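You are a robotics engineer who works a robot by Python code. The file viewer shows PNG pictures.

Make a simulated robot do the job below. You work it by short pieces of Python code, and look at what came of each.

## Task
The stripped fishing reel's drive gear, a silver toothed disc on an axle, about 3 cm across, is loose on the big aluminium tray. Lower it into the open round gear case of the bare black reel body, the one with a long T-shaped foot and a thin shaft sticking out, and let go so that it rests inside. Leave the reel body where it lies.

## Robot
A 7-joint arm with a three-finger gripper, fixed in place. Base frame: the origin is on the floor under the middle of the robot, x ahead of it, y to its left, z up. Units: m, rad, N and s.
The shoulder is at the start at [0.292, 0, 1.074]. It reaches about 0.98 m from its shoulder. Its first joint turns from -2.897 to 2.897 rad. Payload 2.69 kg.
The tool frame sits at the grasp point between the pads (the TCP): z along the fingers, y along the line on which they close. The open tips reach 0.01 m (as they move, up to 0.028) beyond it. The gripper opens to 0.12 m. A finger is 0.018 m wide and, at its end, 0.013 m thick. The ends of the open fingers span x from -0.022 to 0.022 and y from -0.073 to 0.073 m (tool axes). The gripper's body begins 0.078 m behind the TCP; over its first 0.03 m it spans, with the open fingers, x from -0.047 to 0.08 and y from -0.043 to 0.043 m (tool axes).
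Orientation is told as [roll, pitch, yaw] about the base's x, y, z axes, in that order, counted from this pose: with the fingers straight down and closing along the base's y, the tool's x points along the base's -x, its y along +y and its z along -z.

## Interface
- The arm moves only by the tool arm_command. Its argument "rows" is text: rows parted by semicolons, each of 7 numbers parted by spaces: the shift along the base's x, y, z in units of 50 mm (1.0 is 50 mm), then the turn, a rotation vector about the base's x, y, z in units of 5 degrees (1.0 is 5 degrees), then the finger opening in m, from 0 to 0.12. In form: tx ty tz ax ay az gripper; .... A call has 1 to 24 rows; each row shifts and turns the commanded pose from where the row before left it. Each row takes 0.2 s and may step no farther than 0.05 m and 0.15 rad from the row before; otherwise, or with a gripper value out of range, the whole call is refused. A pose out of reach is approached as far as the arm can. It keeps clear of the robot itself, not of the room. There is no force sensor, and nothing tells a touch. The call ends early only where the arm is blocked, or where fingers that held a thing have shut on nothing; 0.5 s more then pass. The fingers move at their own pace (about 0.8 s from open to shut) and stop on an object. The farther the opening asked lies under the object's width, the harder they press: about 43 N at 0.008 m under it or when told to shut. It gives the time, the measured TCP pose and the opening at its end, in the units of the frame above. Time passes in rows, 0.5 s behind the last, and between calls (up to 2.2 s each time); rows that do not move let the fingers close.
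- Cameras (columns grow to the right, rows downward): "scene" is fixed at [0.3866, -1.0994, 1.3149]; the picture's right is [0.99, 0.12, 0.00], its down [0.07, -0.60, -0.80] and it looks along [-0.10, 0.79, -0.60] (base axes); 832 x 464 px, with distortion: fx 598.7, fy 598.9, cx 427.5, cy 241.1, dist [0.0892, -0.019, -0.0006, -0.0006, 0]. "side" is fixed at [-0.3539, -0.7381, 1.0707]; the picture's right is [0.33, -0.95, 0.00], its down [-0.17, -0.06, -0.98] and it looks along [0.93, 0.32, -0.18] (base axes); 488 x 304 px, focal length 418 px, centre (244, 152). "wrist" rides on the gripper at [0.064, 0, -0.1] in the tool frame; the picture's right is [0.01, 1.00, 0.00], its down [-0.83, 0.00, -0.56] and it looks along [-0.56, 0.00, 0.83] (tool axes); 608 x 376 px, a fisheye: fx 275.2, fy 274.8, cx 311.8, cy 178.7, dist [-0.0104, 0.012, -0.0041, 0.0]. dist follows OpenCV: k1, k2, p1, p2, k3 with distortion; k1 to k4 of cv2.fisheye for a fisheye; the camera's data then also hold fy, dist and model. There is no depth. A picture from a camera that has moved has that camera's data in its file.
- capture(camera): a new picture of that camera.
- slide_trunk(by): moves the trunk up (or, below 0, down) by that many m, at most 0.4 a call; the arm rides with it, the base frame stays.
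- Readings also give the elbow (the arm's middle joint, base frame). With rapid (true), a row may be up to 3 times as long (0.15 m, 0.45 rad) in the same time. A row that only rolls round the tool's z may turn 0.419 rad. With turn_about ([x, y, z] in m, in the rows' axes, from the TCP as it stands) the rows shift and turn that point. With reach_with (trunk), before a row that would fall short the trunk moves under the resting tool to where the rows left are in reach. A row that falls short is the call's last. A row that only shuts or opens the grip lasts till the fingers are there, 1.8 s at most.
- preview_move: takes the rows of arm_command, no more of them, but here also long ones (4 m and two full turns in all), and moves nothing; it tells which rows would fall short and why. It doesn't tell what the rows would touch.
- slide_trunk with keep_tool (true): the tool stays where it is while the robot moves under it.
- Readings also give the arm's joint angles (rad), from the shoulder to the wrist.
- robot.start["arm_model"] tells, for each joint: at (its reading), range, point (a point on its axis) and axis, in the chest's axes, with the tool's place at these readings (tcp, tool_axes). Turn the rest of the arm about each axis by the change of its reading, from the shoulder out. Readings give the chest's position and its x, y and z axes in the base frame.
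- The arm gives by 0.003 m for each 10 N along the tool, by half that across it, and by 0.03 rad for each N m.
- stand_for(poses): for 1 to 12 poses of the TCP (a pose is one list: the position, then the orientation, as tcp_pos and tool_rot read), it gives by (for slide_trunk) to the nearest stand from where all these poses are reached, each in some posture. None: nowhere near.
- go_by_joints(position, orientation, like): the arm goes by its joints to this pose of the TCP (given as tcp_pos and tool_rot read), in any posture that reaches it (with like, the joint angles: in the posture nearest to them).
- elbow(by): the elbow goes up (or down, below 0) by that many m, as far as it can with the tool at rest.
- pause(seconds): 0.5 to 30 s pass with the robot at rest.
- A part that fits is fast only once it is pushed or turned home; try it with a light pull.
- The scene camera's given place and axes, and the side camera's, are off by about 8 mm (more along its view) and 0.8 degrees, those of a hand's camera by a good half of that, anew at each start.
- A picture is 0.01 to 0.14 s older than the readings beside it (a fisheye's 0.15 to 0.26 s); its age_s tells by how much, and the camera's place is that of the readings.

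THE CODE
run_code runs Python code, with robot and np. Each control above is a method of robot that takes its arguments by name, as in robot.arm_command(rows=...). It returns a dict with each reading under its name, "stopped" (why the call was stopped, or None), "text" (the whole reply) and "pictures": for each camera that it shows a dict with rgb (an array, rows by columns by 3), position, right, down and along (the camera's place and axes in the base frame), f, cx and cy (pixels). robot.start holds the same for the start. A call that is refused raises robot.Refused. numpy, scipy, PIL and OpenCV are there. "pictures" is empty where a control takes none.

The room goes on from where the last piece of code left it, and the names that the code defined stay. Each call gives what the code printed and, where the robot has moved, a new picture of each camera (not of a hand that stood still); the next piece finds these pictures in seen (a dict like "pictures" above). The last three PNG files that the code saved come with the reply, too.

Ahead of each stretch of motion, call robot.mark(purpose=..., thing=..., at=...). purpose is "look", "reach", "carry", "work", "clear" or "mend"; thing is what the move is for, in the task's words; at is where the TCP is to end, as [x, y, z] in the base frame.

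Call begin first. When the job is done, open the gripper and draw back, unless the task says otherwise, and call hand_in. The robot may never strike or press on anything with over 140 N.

Request:
begin()

```text
The code runs in /workdir/runs/start0.
time_s: 0.0
tcp_pos: [0.1972, -0.3836, 1.0036]
tool_rot: [0.0, 0.0, -0.001]
opening: 0.1199
joint angles: [1.782, 0.199, -0.035, 2.126, 0.01, 0.817, -1.824]
elbow: [0.2669, -0.1099, 1.4517]
trunk travel left (down, up): [-0.371, 0.215]
chest position: [0.2921, 0.0005, 1.0731]
chest axes: [[1.0, 0.0002, -0.0005], [-0.0002, 1.0, 0.0005], [0.0005, -0.0005, 1.0]]
at 0 s; pictures: scene, wrist, side
```

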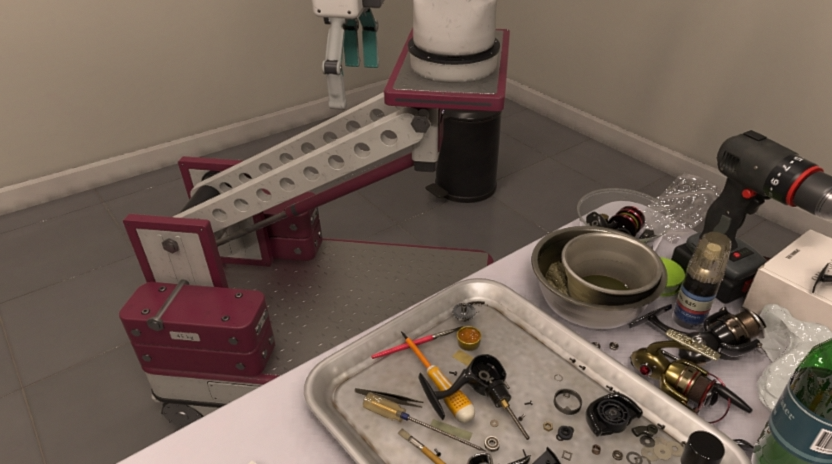

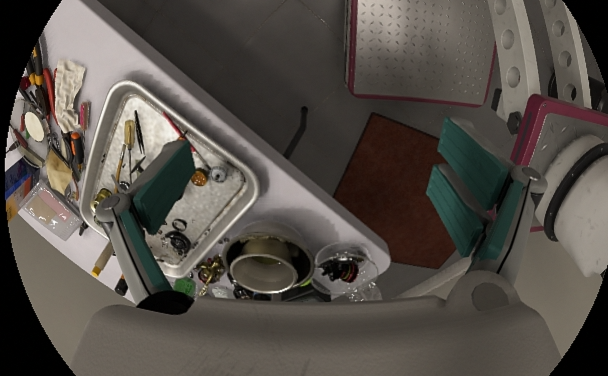

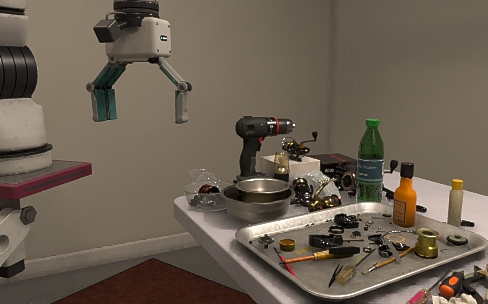

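```python
from PIL import Image
import cv2
S=robot.start
print(S.keys())
for k,p in S['pictures'].items():
    print(k,{a:b for a,b in p.items() if a!='rgb'})
print(S['arm_model'])
def crop(p,box,s,name):
    im=Image.fromarray(np.asarray(p['rgb']).astype(np.uint8)).crop(box)
    im=im.resize((int(im.width*s),int(im.height*s)),Image.BICUBIC); im.save(name)
crop(S['pictures']['scene'],(390,280,570,460),6,'a.png')
crop(S['pictures']['wrist'],(120,110,280,270),6,'b.png')
crop(S['pictures']['side'],(230,200,410,300),6,'c.png')
```

```text
dict_keys(['stopped', 'text', 'time_s', 'tcp_pos', 'tool_rot', 'opening', 'joint angles', 'elbow', 'trunk travel left (down, up)', 'chest position', 'chest axes', 'pictures', 'arm_model'])
scene {'position': array([ 0.3866, -1.0994,  1.3149]), 'right': array([0.9922, 0.1244, 0.    ]), 'down': array([ 0.075 , -0.5984, -0.7977]), 'along': array([-0.0993,  0.7915, -0.6031]), 'f': 598.7, 'cx': 427.5, 'cy': 241.1, 'fy': 598.9, 'dist': array([ 0.0892, -0.019 , -0.0006, -0.0006,  0.    ]), 'model': 'radial', 'age_s': 0.117}
wrist {'position': array([ 0.133 , -0.3836,  1.1035]), 'right': array([-5.6e-03,  1.0e+00,  1.0e-04]), 'down': array([0.8313, 0.0046, 0.5557]), 'along': array([ 0.5557,  0.0032, -0.8314]), 'f': 275.2, 'cx': 311.8, 'cy': 178.7, 'fy': 274.8, 'dist': array([-0.0104,  0.012 , -0.0041,  0.    ]), 'model': 'fisheye', 'age_s': 0.233}
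side {'position': array([-0.3539, -0.7381,  1.0707]), 'right': array([ 0.3269, -0.9451,  0.    ]), 'down': array([-0.1661, -0.0575, -0.9844]), 'along': array([ 0.9303,  0.3218, -0.1757]), 'f': 417.6, 'cx': 244.0, 'cy': 152.0, 'age_s': 0.099}
{'at': [1.78198, 0.19914, -0.0356, 2.12599, 0.00995, 0.81664, -1.82387], 'range': [[-2.86234, 2.86234], [-1.46608, 2.05949], [-2.56563, 2.56563], [0.03491, 2.56563], [-2.86234, 2.86234], [-2.00713, 2.00713], [-3.00197, 3.00197]], 'point': [[-0.0005, 0.0004, -0.1564], [-0.0006, 0.0005, 0.0014], [-0.0055, -0.0222, 0.1167], [-0.0263, -0.1118, 0.3783], [-0.0528, -0.216, 0.3302], [-0.0958, -0.383, 0.1683], [-0.0957, -0.383, 0.0983]], 'axis': [[0.0005, -0.0005, -1.0], [0.9778, -0.2096, 0.0006], [-0.042, -0.1929, 0.9803], [0.9699, -0.2435, -0.0064], [-0.1818, -0.706, -0.6845], [0.9682, -0.2501, 0.0009], [0.0007, -0.0005, -1.0]], 'slides': [False, False, False, False, False, False, False], 'tcp': [-0.0956, -0.3831, -0.0671], 'tool_axes': [[-1.0, -0.0002, -0.0007], [-0.0002, 1.0, -0.0005], [0.0007, -0.0005, -1.0]]}
at 0 s; pictures: a.png, b.png, c.png
```

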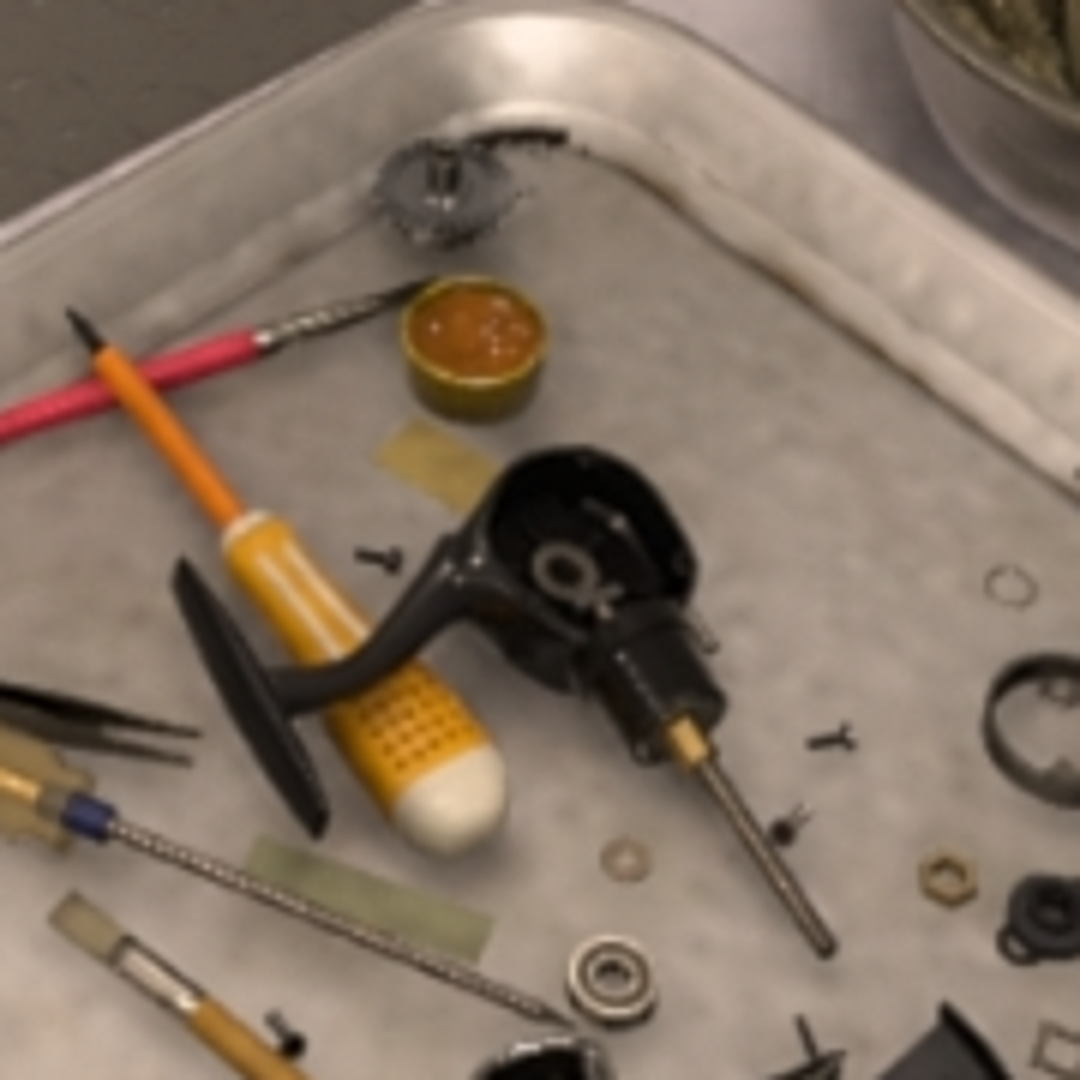

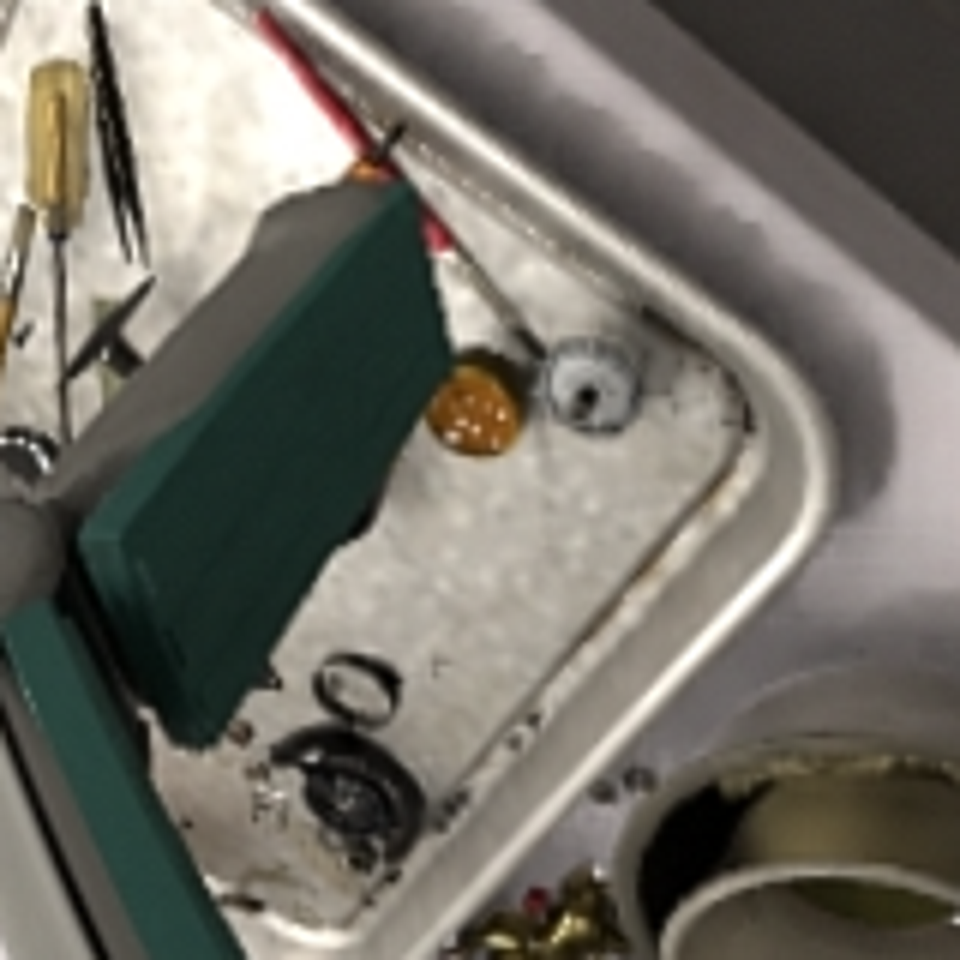

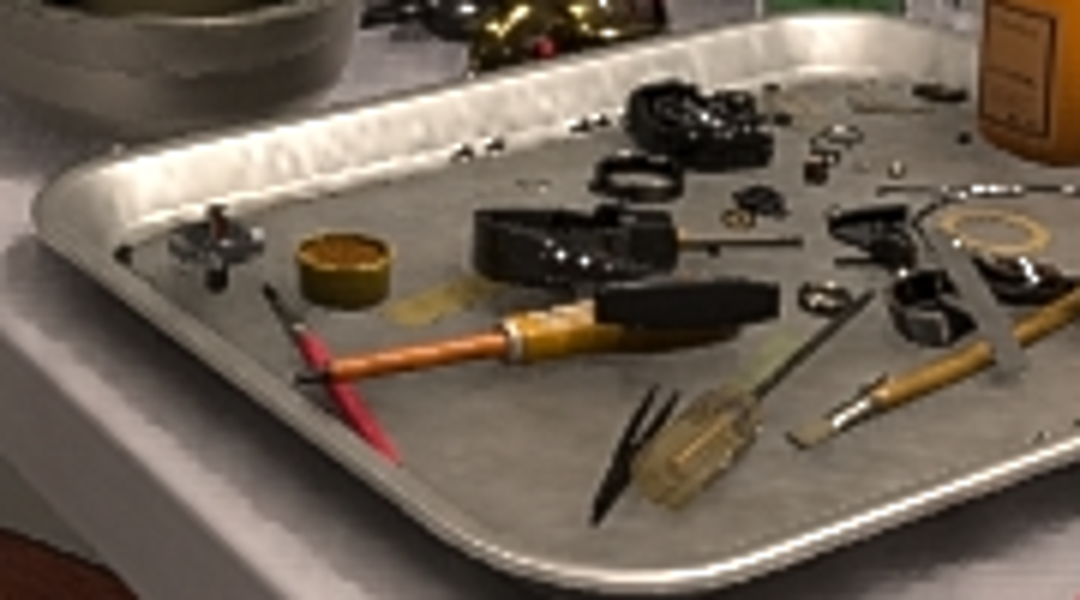

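```python
def KD(p):
    K=np.array([[p['f'],0,p['cx']],[0,p.get('fy',p['f']),p['cy']],[0,0,1.]])
    return K,np.array(p.get('dist',np.zeros(5)),float)
def Rm(p):
    R=np.array([p['right'],p['down'],p['along']],float)
    u,s,vt=np.linalg.svd(R); return u@vt
def ray(p,uv):
    K,D=KD(p); pts=np.array(uv,float).reshape(1,1,2)
    if p.get('model')=='fisheye': n=cv2.fisheye.undistortPoints(pts,K,D.reshape(4,1))[0,0]
    else: n=cv2.undistortPoints(pts,K,D)[0,0]
    d=Rm(p).T@np.array([n[0],n[1],1.]); return np.array(p['position'],float),d/np.linalg.norm(d)
def proj(p,X):
    K,D=KD(p); X=np.array(X,float).reshape(-1,3)
    Xc=(X-p['position'])@Rm(p).T
    if p.get('model')=='fisheye': u=cv2.fisheye.projectPoints(Xc.reshape(-1,1,3),np.zeros(3),np.zeros(3),K,D.reshape(4,1))[0]
    else: u=cv2.projectPoints(Xc.reshape(-1,1,3),np.zeros(3),np.zeros(3),K,D)[0]
    return u.reshape(-1,2)
def tri(obs):
    A=np.zeros((3,3));b=np.zeros(3)
    for p,uv in obs:
        o,d=ray(p,uv);M=np.eye(3)-np.outer(d,d);A+=M;b+=M@o
    X=np.linalg.solve(A,b)
    return X,[np.round(proj(p,X)[0]-uv,1) for p,uv in obs]
def onz(p,uv,z):
    o,d=ray(p,uv); return o+d*(z-o[2])/d[2]
sc,wr,sd=[S['pictures'][k] for k in ('scene','wrist','side')]
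def A(x,y): return (390+x/6-.5,280+y/6-.5)
def B(x,y): return (120+x/6-.5,110+y/6-.5)
def C(x,y): return (230+x/6-.5,200+y/6-.5)
np.set_printoptions(precision=4,suppress=True)
print('gear disc',tri([(sc,A(444,190)),(wr,B(590,388)),(sd,C(216,242))]))
print('gear disc',tri([(sc,A(444,190)),(sd,C(216,242))]))
print('gear top',tri([(sc,A(445,152)),(wr,B(583,405)),(sd,C(216,207))]))
print('grease',tri([(sc,A(475,328)),(wr,B(475,410)),(sd,C(344,248))]))
print('ring',tri([(sc,(567.5,400)),(wr,B(356,692)),(sd,C(637,170))]))
print('shaft tip',tri([(sc,A(828,950)),(sd,C(802,241))]))
print('bearing',tri([(sc,A(611,975)),(sd,C(825,294))]))
print('case',tri([(sc,A(585,525)),(sd,C(545,215))]))
crop(sc,(440,290,490,340),18,'a.png')
crop(sd,(250,225,300,260),20,'b.png')
crop(sc,(455,345,525,415),14,'c.png')
```

```text
gear disc (array([ 0.3591, -0.5292,  0.7672]), [array([-2.6,  1.5]), array([-1.7,  4.8]), array([-2.5,  1.8])])
gear disc (array([ 0.3624, -0.5322,  0.7712]), [array([-0.2,  1.1]), array([-0.5, -0.6])])
gear top (array([ 0.3586, -0.5285,  0.7779]), [array([-2.8,  1.5]), array([-2.2,  5.7]), array([-2.9,  2.3])])
grease (array([ 0.3689, -0.5667,  0.7648]), [array([-2.5,  1.3]), array([-2.5,  5.3]), array([-3.1,  2.7])])
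ring (array([ 0.4868, -0.6443,  0.7557]), [array([-2.8,  0.5]), array([-1.9,  5. ]), array([-2.1,  3.6])])
shaft tip (array([ 0.4434, -0.7051,  0.7629]), [array([-0.2,  0.8]), array([-0.3, -0.3])])
bearing (array([ 0.4058, -0.7142,  0.7613]), [array([-0.2,  0.9]), array([-0.4, -0.4])])
case (array([ 0.3966, -0.6293,  0.7797]), [array([-0.2,  1. ]), array([-0.4, -0.5])])
at 0 s; pictures: a.png, b.png, c.png
```

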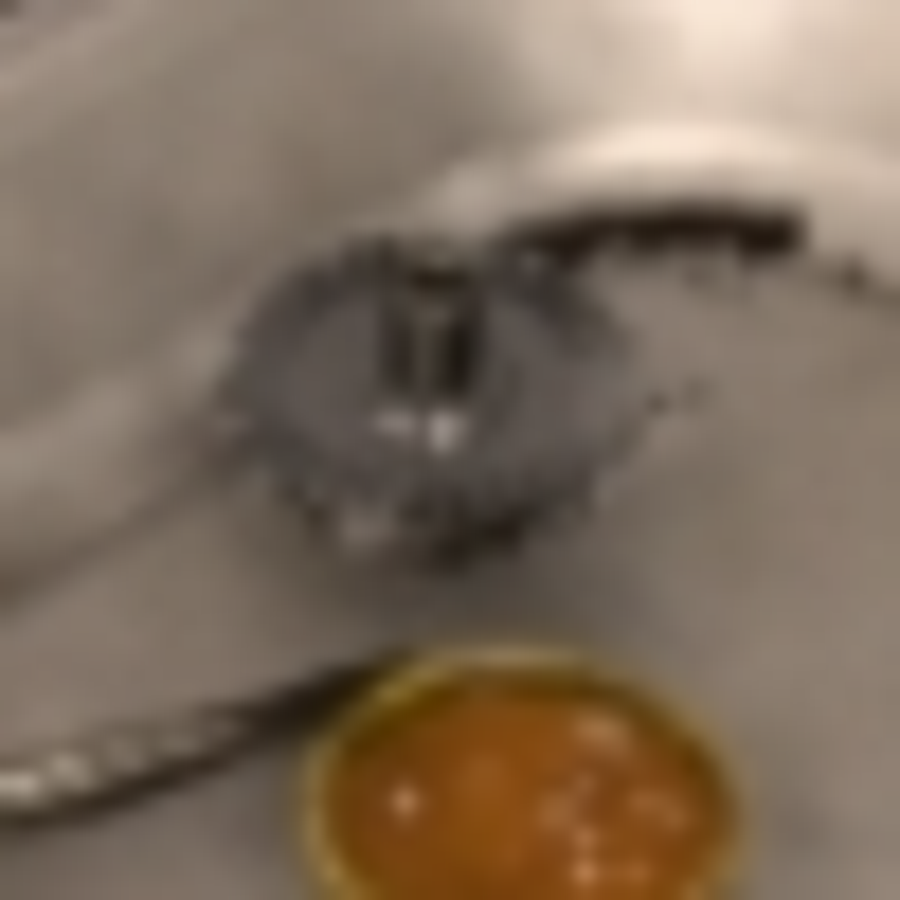

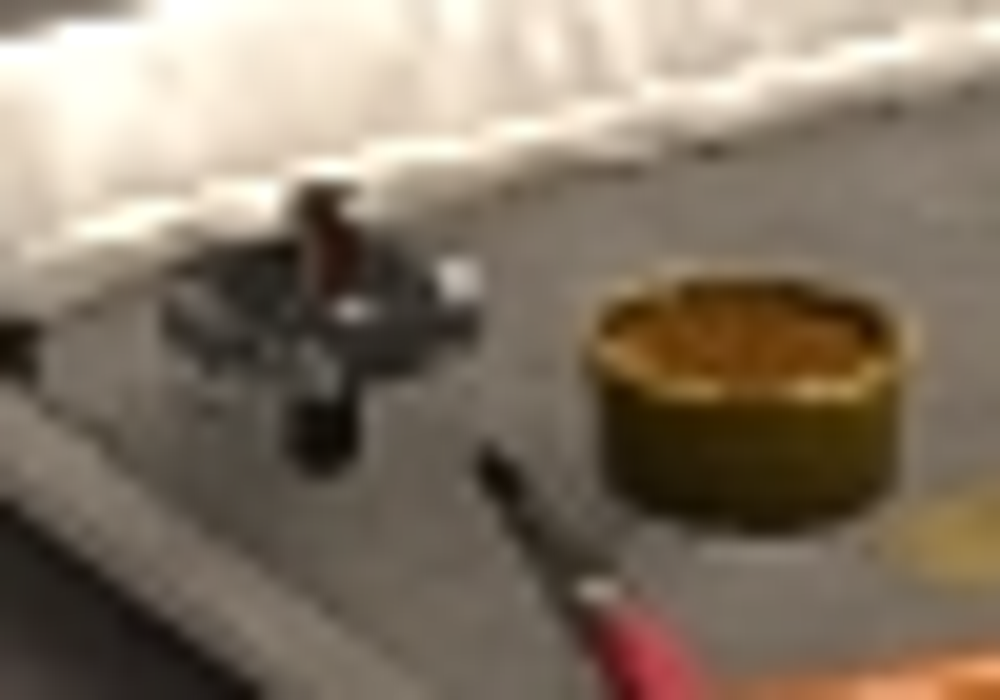

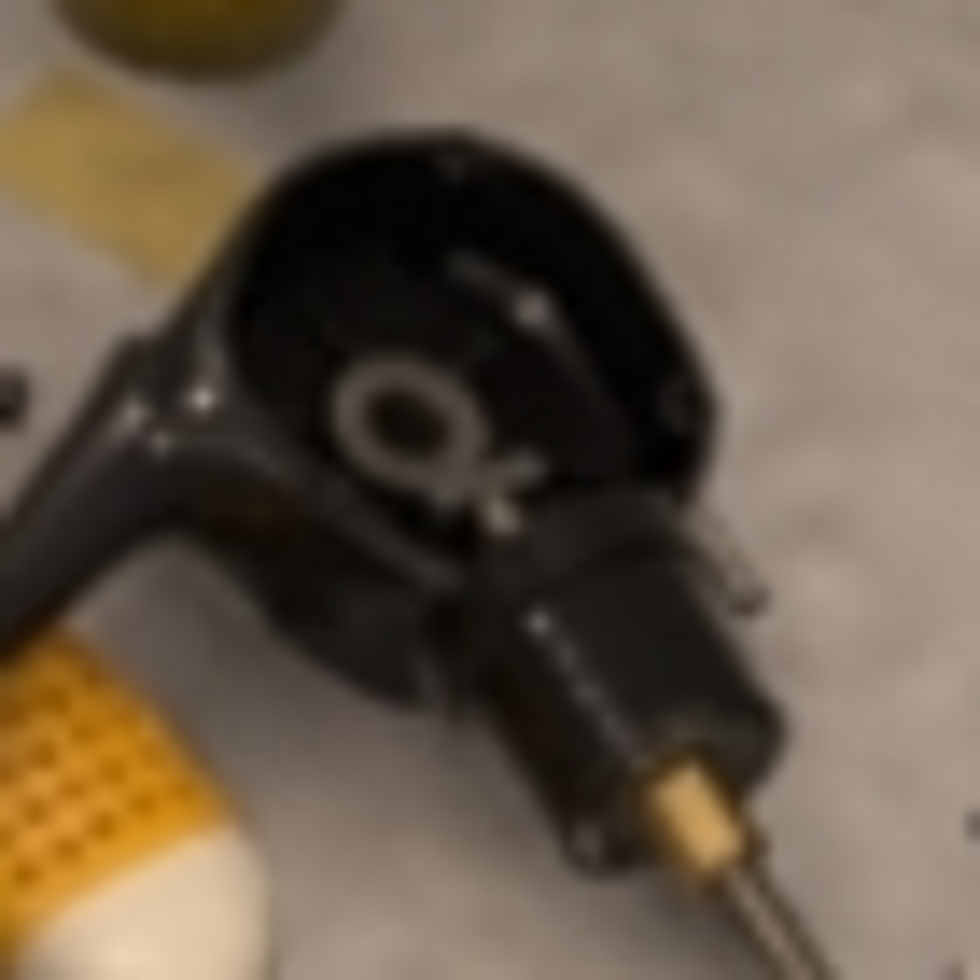

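```python
crop(sc,(300,0,400,120),9,'a.png')
crop(sd,(60,0,210,140),7,'b.png')
crop(wr,(400,100,560,300),5,'c.png')
```

```text
at 0 s; pictures: a.png, b.png, c.png
```

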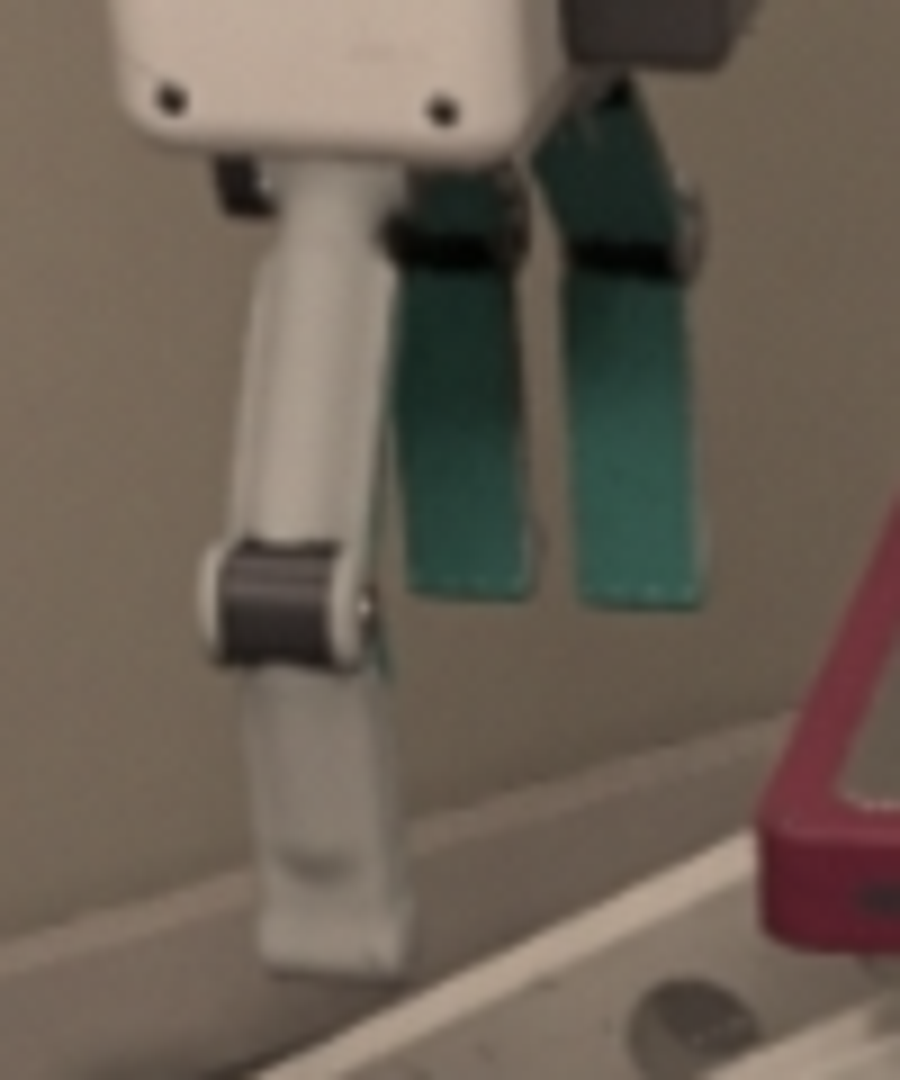

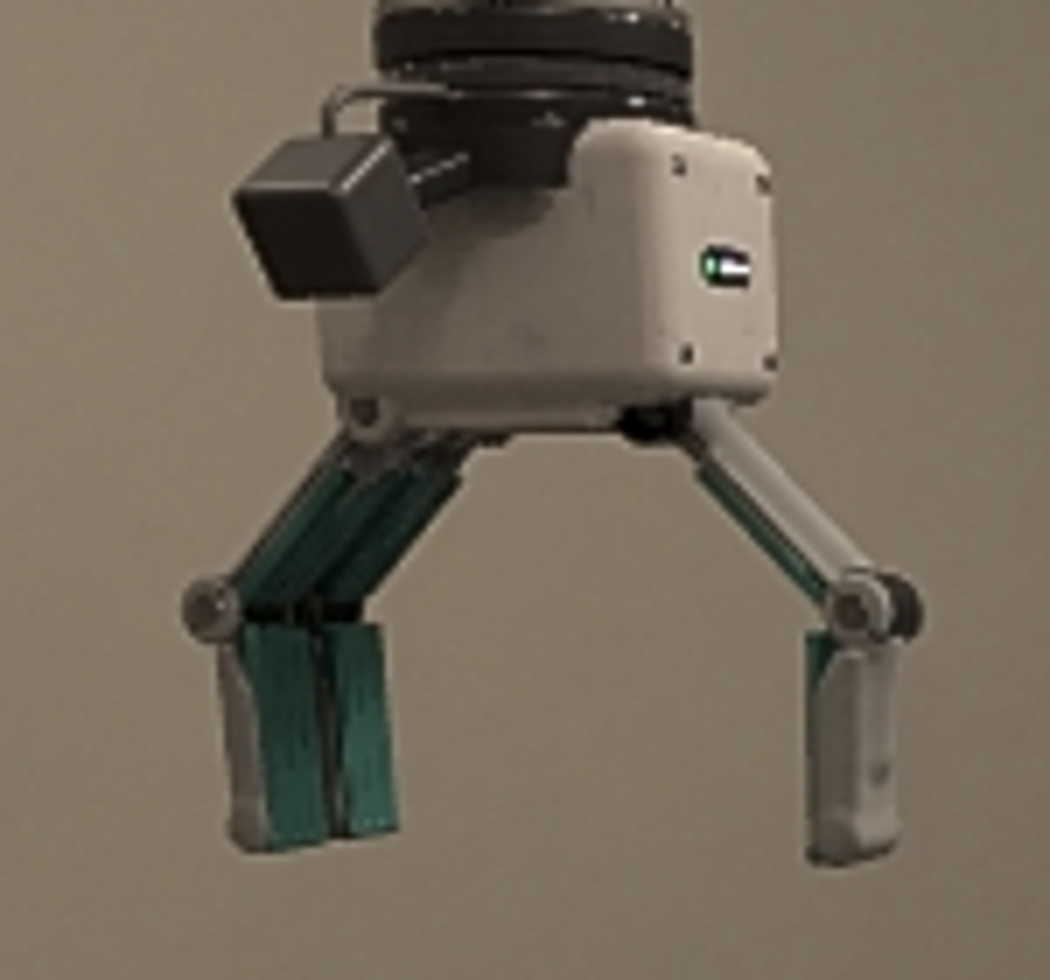

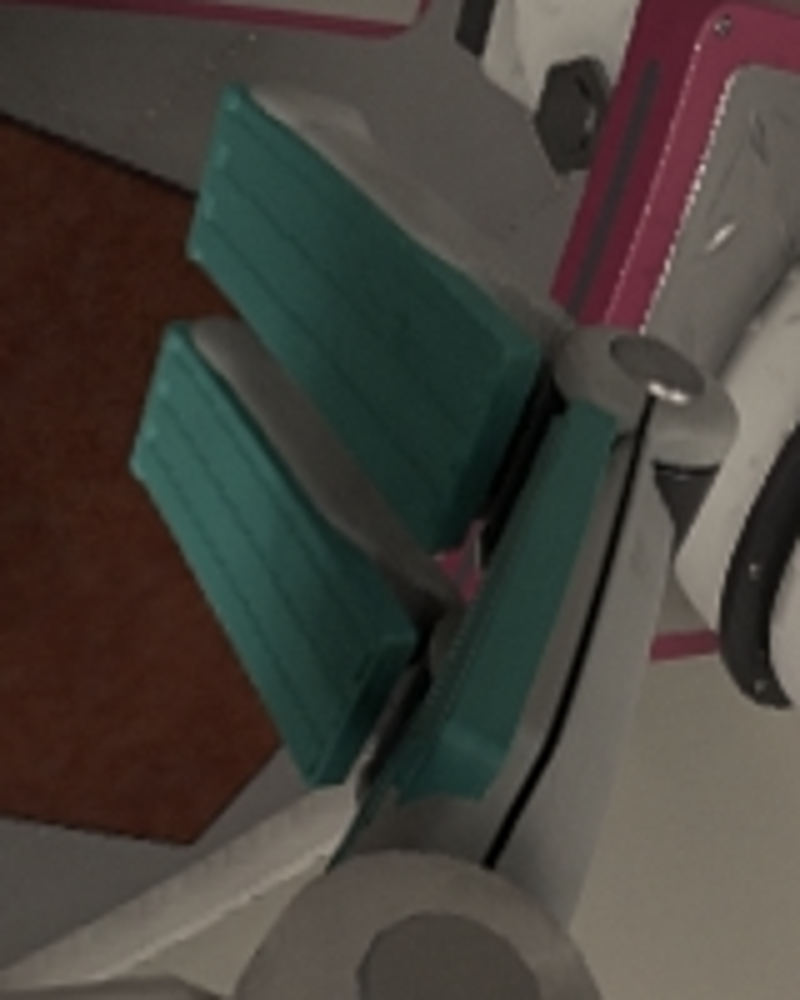

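```python
def ortho(p,z,x0,x1,y0,y1,res,name=None,grid=0.02,gamma=1.0):
    xs=np.arange(x0,x1,res);ys=np.arange(y1,y0,-res)
    X,Y=np.meshgrid(xs,ys);P=np.stack([X,Y,np.full_like(X,z)],-1).reshape(-1,3)
    uv=proj(p,P).reshape(len(ys),len(xs),2).astype(np.float32)
    im=cv2.remap(np.asarray(p['rgb']).astype(np.uint8),uv[...,0],uv[...,1],cv2.INTER_CUBIC)
    im=(255*(im/255.)**gamma).astype(np.uint8)
    if grid:
        ov=im.copy()
        for x in np.arange(np.ceil(x0/grid)*grid,x1,grid):
            c=int(round((x-x0)/res));cv2.line(ov,(c,0),(c,len(ys)),(0,255,255),1);cv2.putText(im,'%.3f'%x,(c+2,12),0,.4,(255,255,0),1);cv2.putText(ov,'%.3f'%x,(c+2,12),0,.4,(255,255,0),1)
        for y in np.arange(np.ceil(y0/grid)*grid,y1,grid):
            r=int(round((y1-y)/res));cv2.line(ov,(0,r),(len(xs),r),(0,255,255),1);cv2.putText(im,'%.3f'%y,(2,r-2),0,.4,(255,255,0),1);cv2.putText(ov,'%.3f'%y,(2,r-2),0,.4,(255,255,0),1)
        im=cv2.addWeighted(im,.7,ov,.3,0)
    if name: Image.fromarray(im).save(name)
    return im
ortho(sc,0.771,0.24,0.52,-0.74,-0.44,0.0003,'a.png')
ortho(wr,0.771,0.24,0.52,-0.74,-0.44,0.0003,'b.png')
from scipy.spatial.transform import Rotation as Ro
R0=np.diag([-1.,1,-1])
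def toolR(r): return Ro.from_euler('xyz',r).as_matrix()@R0
T=np.array(S['tcp_pos']);R=toolR(S['tool_rot'])
for pt in [(0.022,0.06,0.01),(0.004,0.06,0.01),(-0.004,0.06,0.01),(-0.022,0.06,0.01),(0.009,-0.06,0.01),(-0.009,-0.06,0.01),(0.009,-0.073,0.01),(-0.009,-0.073,0.01)]:
    X=T+R@pt
    print(pt,'sc',(proj(sc,X)[0]+.5-[300,0])*9,'sd',(proj(sd,X)[0]+.5-[60,0])*7,'wr',(proj(wr,X)[0]+.5-[400,100])*5,(proj(wr,X)[0]+.5-[120,110])*6)
```

```text
(0.022, 0.06, 0.01) sc [409.7626 706.2238] sd [291.1102 903.7649] wr [210.8773 117.5934] [1933.0527   81.1121]
(0.004, 0.06, 0.01) sc [525.8405 712.7691] sd [342.9362 894.6265] wr [171.7341 286.71  ] [1886.0809  284.052 ]
(-0.004, 0.06, 0.01) sc [577.5384 715.6486] sd [365.1305 890.713 ] wr [153.9705 355.8141] [1864.7646  366.9769]
(-0.022, 0.06, 0.01) sc [694.1173 722.0601] sd [413.2922 882.2206] wr [114.3577 497.3094] [1817.2292  536.7713]
(0.009, -0.06, 0.01) sc [ 298.1902 1055.8677] sd [808.9033 919.3488] wr [-1067.1415   234.5885] [399.4302 221.5061]
(-0.009, -0.06, 0.01) sc [ 429.1216 1063.9957] sd [849.1499 909.409 ] wr [-1029.0378   390.6962] [445.1546 408.8354]
(0.009, -0.073, 0.01) sc [ 273.9305 1098.5252] sd [864.5831 921.9271] wr [-1179.4836   238.768 ] [264.6197 226.5216]
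(-0.009, -0.073, 0.01) sc [ 406.6796 1106.8639] sd [903.6088 911.8515] wr [-1136.6665   390.1692] [316.0002 408.2031]
at 0 s; pictures: a.png, b.png
```

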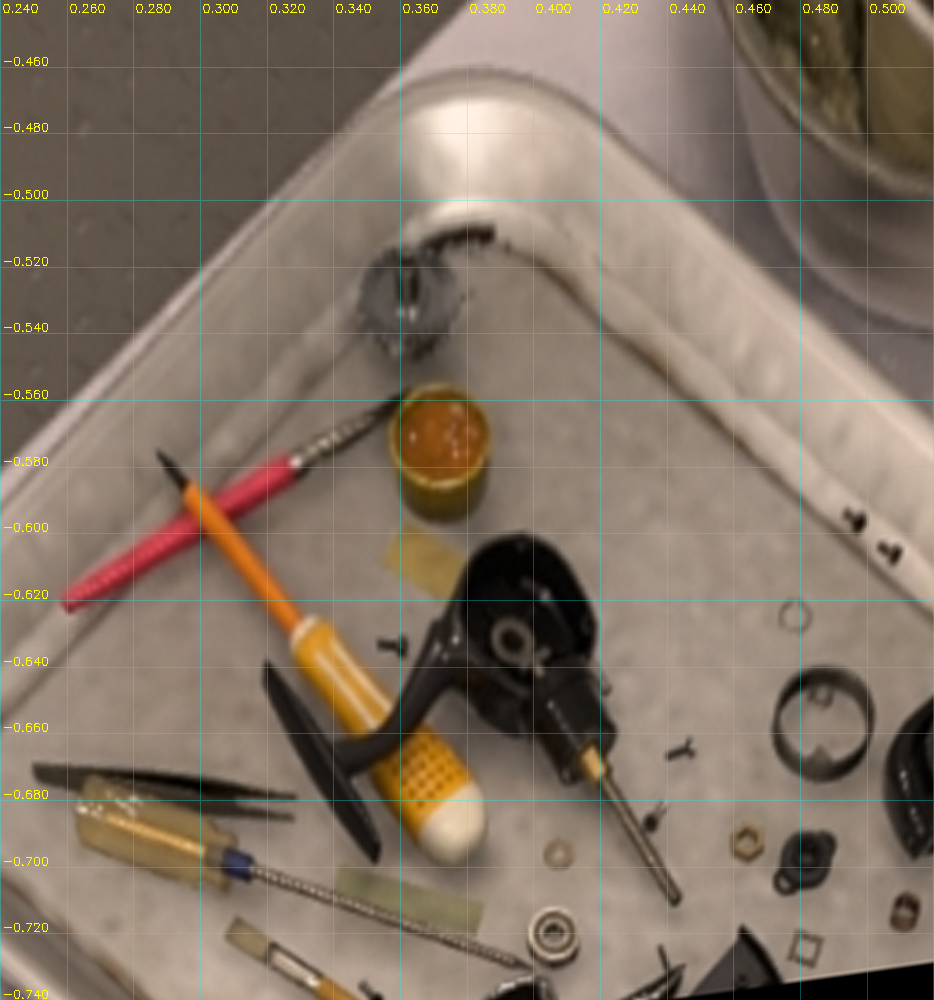

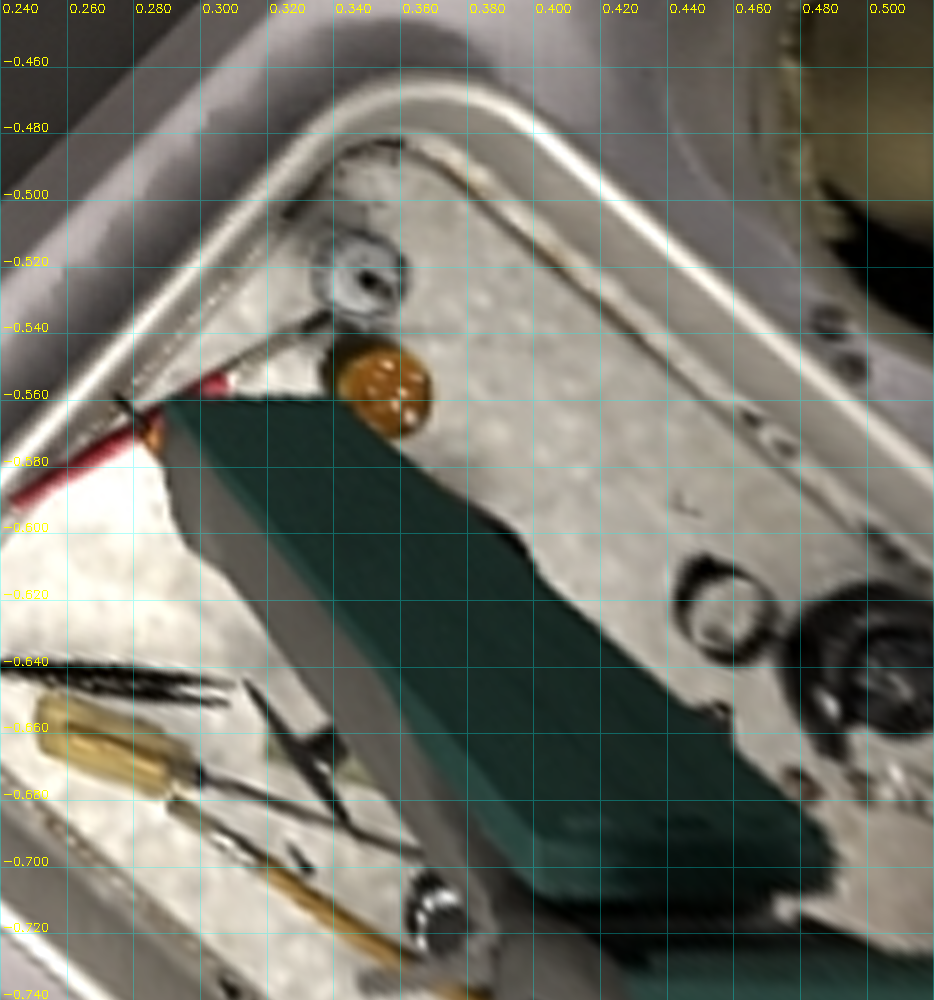

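```python
from scipy.optimize import least_squares
def adj(p,d):
    # d: 3 shift + 3 rot in camera's own axes
    q=dict(p);R=Rm(p)
    q['position']=np.array(p['position'])+R.T@d[:3]
    R2=Ro.from_rotvec(d[3:6]).as_matrix().T@R
    q['right'],q['down'],q['along']=R2
    return q
def cr(x0,y0,s): return lambda x,y:(x0+x/s-.5,y0+y/s-.5)
a9=cr(300,0,9);b7=cr(60,0,7);c5=cr(400,100,5)
T0=T.copy();R00=R.copy()
known=[ # cam, pic, X, uv
('sc',sc,T0+R00@(0.0215,0.06,0.01),a9(412,597)),('sc',sc,T0+R00@(0.004,0.06,0.01),a9(528,603)),
('sc',sc,T0+R00@(-0.004,0.06,0.01),a9(580,606)),('sc',sc,T0+R00@(-0.0215,0.06,0.01),a9(700,611)),
('sc',sc,T0+R00@(0.0,-0.072,0.009),a9(332,974)),
('sd',sd,T0+R00@(0.0215,0.06,0.01),b7(270,851)),('sd',sd,T0+R00@(-0.0215,0.06,0.01),b7(398,830)),
('sd',sd,T0+R00@(0.009,-0.06,0.01),b7(808,864)),
('wr',wr,T0+R00@(0.0215,0.06,0.01),c5(226,85)),('wr',wr,T0+R00@(0.004,0.06,0.01),c5(187,255)),
('wr',wr,T0+R00@(-0.004,0.06,0.01),c5(168,323)),('wr',wr,T0+R00@(-0.0215,0.06,0.01),c5(130,465)),
('wr',wr,T0+R00@(0.009,-0.06,0.01),B(413,180)),('wr',wr,T0+R00@(-0.009,-0.06,0.01),B(455,368)),
]
known=[k for i,k in enumerate(known) if i!=7]
feat={'disc':[('sc',sc,A(444,190)),('wr',wr,B(590,388)),('sd',sd,C(216,242))],
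'grease':[('sc',sc,A(475,328)),('wr',wr,B(475,410)),('sd',sd,C(344,248))],
'ring':[('sc',sc,(567.5,400)),('wr',wr,B(356,692)),('sd',sd,C(637,170))],
'shaft':[('sc',sc,A(828,950)),('sd',sd,C(802,241))],
'bearing':[('sc',sc,A(611,975)),('sd',sd,C(825,294))],
'sdtip':[('sc',sc,A(70,311)),('wr',wr,B(403,126)),('sd',sd,C(295,381))],
'case':[('sc',sc,A(585,525)),('sd',sd,C(545,215))]}
CI={'sc':0,'sd':1,'wr':2}
def BA(known,feat,verbose=True):
    names=list(feat);X0=np.array([tri([(p,uv) for c,p,uv in feat[n]])[0] for n in names])
    sig=np.array([.005,.005,.008,.009,.009,.009]*2+[.003,.003,.004,.005,.005,.005])
    def res(v):
        d=v[:18].reshape(3,6);X=v[18:].reshape(-1,3);r=[v[:18]/sig]
        for c,p,P,uv in known: r.append((proj(adj(p,d[CI[c]]),P)[0]-uv)/(1.2 if c=='wr' else .8))
        for n,P in zip(names,X):
            for c,p,uv in feat[n]: r.append((proj(adj(p,d[CI[c]]),P)[0]-uv)/.5)
        return np.concatenate(r)
    s=least_squares(res,np.r_[np.zeros(18),X0.ravel()],x_scale=.005,loss='soft_l1',f_scale=2)
    d=s.x[:18].reshape(3,6);X=dict(zip(names,s.x[18:].reshape(-1,3)))
    sdv=np.sqrt(np.diag(np.linalg.inv(s.jac.T@s.jac)))
    if verbose:
        print(d)
        print([ (c,np.round(proj(adj(p,d[CI[c]]),P)[0]-uv,1).tolist()) for c,p,P,uv in known])
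        for i,n in enumerate(names): print(n,X[n],sdv[18+3*i:21+3*i],[np.round(proj(adj(p,d[CI[c]]),X[n])[0]-uv,1).tolist() for c,p,uv in feat[n]])
    return d,X
d,X=BA(known,feat)
def mkrows(dp,rv,g0,g1,n,zprof=None):
    t=np.linspace(0,1,n+1);s=t*t*(3-2*t)
    P=np.outer(s,dp)
    if zprof is not None: P[:,2]=zprof(t)*dp[2]
    out=[]
    for i in range(n):
        a=(P[i+1]-P[i])/.05;b=np.degrees(np.array(rv)*(s[i+1]-s[i]))/5;g=g0+(g1-g0)*s[i+1]
        out.append(' '.join('%.5f'%v for v in (*a,*b,g)))
    return '; '.join(out)
tgt=np.array([X['disc'][0],X['disc'][1],X['disc'][2]+0.028+0.075])
rows=mkrows(tgt-T0,[0,0,np.radians(-65)],0.12,0.05,13)
print(tgt,robot.preview_move(rows=rows)['text'])
print(robot.stand_for(poses=[[*X['disc'][:2],0.775,0,0,-1.13],[*X['case'][:2],0.78,0,0,-1.13]]))
```

```text
[[ 0.0017  0.0076  0.0041 -0.0083 -0.0016 -0.0061]
 [-0.0038  0.0034  0.0093 -0.0149  0.0056  0.0104]
 [-0.0011  0.0029  0.0007 -0.0033 -0.0016 -0.0028]]
[('sc', [0.2, -0.3]), ('sc', [-0.1, -0.2]), ('sc', [-0.1, -0.1]), ('sc', [-0.7, 0.1]), ('sc', [0.6, 0.2]), ('sd', [0.6, 0.1]), ('sd', [-0.4, 0.0]), ('wr', [-0.3, 0.8]), ('wr', [-0.1, -0.2]), ('wr', [0.1, 0.2]), ('wr', [-0.1, -0.2]), ('wr', [-0.1, -0.6]), ('wr', [0.3, -0.1])]
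disc [ 0.3639 -0.532   0.7547] [0.0019 0.0016 0.0024] [[-0.1, -0.0], [0.3, -0.0], [0.4, -0.1]]
grease [ 0.3736 -0.5697  0.7524] [0.002  0.0018 0.0025] [[-0.1, -0.1], [-0.1, 0.4], [-0.1, 0.5]]
ring [ 0.4924 -0.6474  0.7435] [0.0029 0.0024 0.003 ] [[-0.1, -0.1], [0.3, 0.1], [0.5, 0.2]]
shaft [ 0.4471 -0.7035  0.7434] [0.0027 0.0027 0.0032] [[-0.0, 0.1], [-0.2, -0.2]]
bearing [ 0.409  -0.7129  0.7421] [0.0025 0.0027 0.0031] [[0.0, -0.1], [0.1, 0.1]]
sdtip [ 0.2886 -0.5738  0.7492] [0.0016 0.0018 0.0024] [[0.3, 0.3], [-0.6, -0.3], [-0.9, -0.2]]
case [ 0.3991 -0.6279  0.7616] [0.0022 0.0022 0.0027] [[-0.0, 0.1], [-0.1, -0.1]]
[ 0.3639 -0.532   0.8577] every row is in reach
{'stopped': None, 'text': 'by: 0.0', 'by': 0.0, 'pictures': {}}
at 0 s; pictures: scene, wrist, side
```

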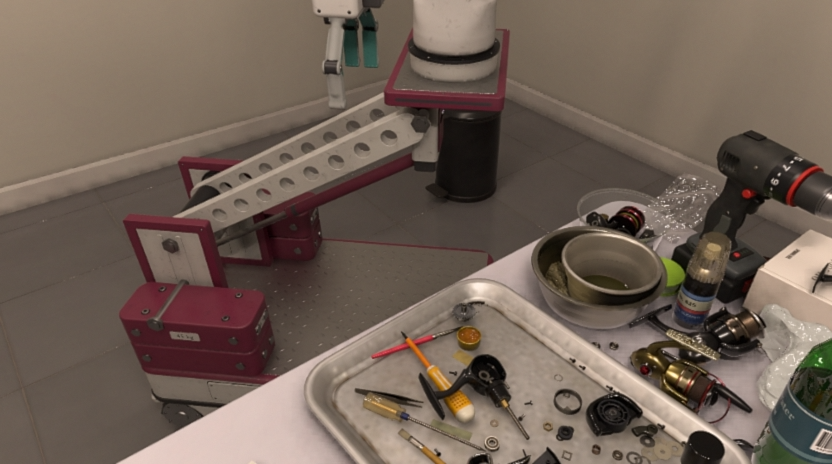

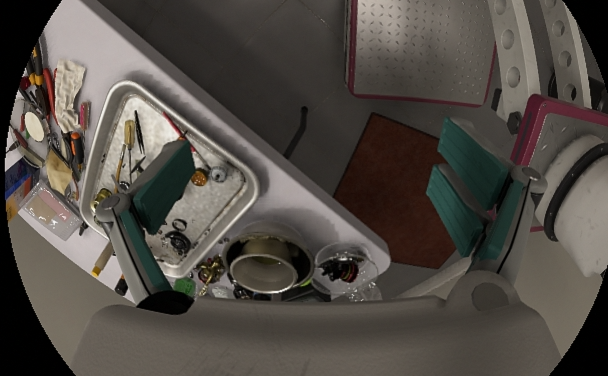

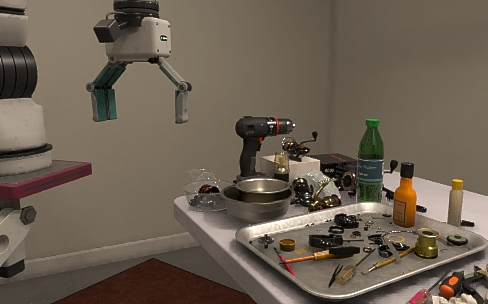

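```python
tgt=np.array([0.3639,-0.532,0.842])
robot.mark(purpose='reach',thing='drive gear',at=[0.364,-0.532,0.78])
r1=robot.arm_command(rows=mkrows(tgt-T0,[0,0,np.radians(-65)],0.12,0.048,13,zprof=lambda t:(t**1.25)**2*(3-2*t**1.25)))
print(r1['text'])
```

```text
time_s: 3.9
tcp_pos: [0.3627, -0.5313, 0.8437]
tool_rot: [-0.003, 0.008, -1.128]
opening: 0.0494
joint angles: [1.292, 0.761, -0.202, 1.744, 0.22, 0.665, -0.483]
elbow: [0.3674, -0.2871, 1.3315]
joints allow a turn about the tool's z of: [4.189, -3.491]
trunk travel left (down, up): [-0.371, 0.215]
chest position: [0.2921, -0.0017, 1.0726]
chest axes: [[1.0, 0.0, -0.0007], [0.0, 1.0, 0.0009], [0.0007, -0.0009, 1.0]]
at 4 s; pictures: scene, wrist, side
```

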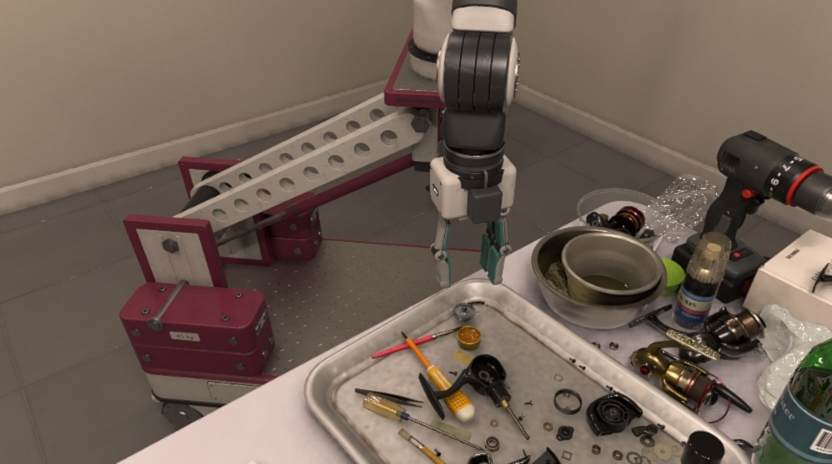

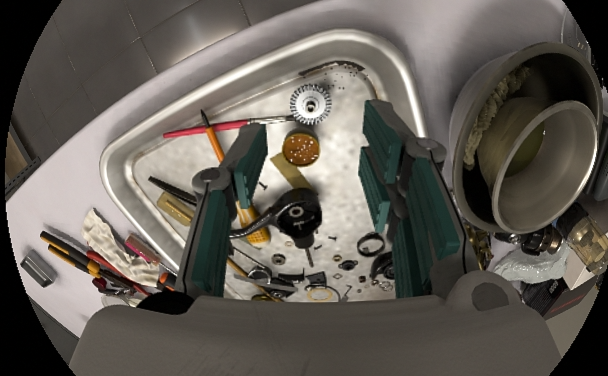

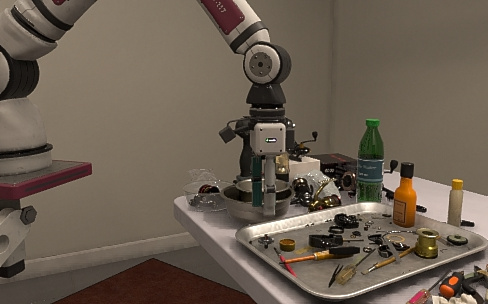

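```python
P1={k:seen[k] for k in seen}
c1=robot.capture(camera='wrist');print(c1['text'])
print({a:b for a,b in P1['wrist'].items() if a!='rgb'})
print({a:b for a,b in c1['pictures']['wrist'].items() if a!='rgb'})
w1=c1['pictures']['wrist'];s1=P1['scene'];d1=P1['side']
crop(w1,(230,70,400,190),7,'a.png')
def cropg(p,box,s,name,g=0.55):
    a=(255*(np.asarray(p['rgb'])/255.)**g).astype(np.uint8)
    im=Image.fromarray(a).crop(box);im.resize((int(im.width*s),int(im.height*s)),Image.BICUBIC).save(name)
cropg(w1,(220,170,400,290),7,'b.png')
crop(s1,(420,220,530,340),9,'c.png')
```

```text
taken
{'position': array([ 0.3355, -0.4727,  0.9422]), 'right': array([ 0.9025,  0.4307, -0.0025]), 'down': array([ 0.3608, -0.7528,  0.5505]), 'along': array([ 0.2352, -0.4978, -0.8348]), 'f': 275.2, 'cx': 311.8, 'cy': 178.7, 'fy': 274.8, 'dist': array([-0.0104,  0.012 , -0.0041,  0.    ]), 'model': 'fisheye', 'age_s': 0.233}
{'position': array([ 0.3355, -0.4727,  0.9422]), 'right': array([ 0.9025,  0.4307, -0.0025]), 'down': array([ 0.3608, -0.7528,  0.5505]), 'along': array([ 0.2352, -0.4978, -0.8348]), 'f': 275.2, 'cx': 311.8, 'cy': 178.7, 'fy': 274.8, 'dist': array([-0.0104,  0.012 , -0.0041,  0.    ]), 'model': 'fisheye', 'age_s': 0.233}
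at 4 s; pictures: a.png, b.png, c.png
```

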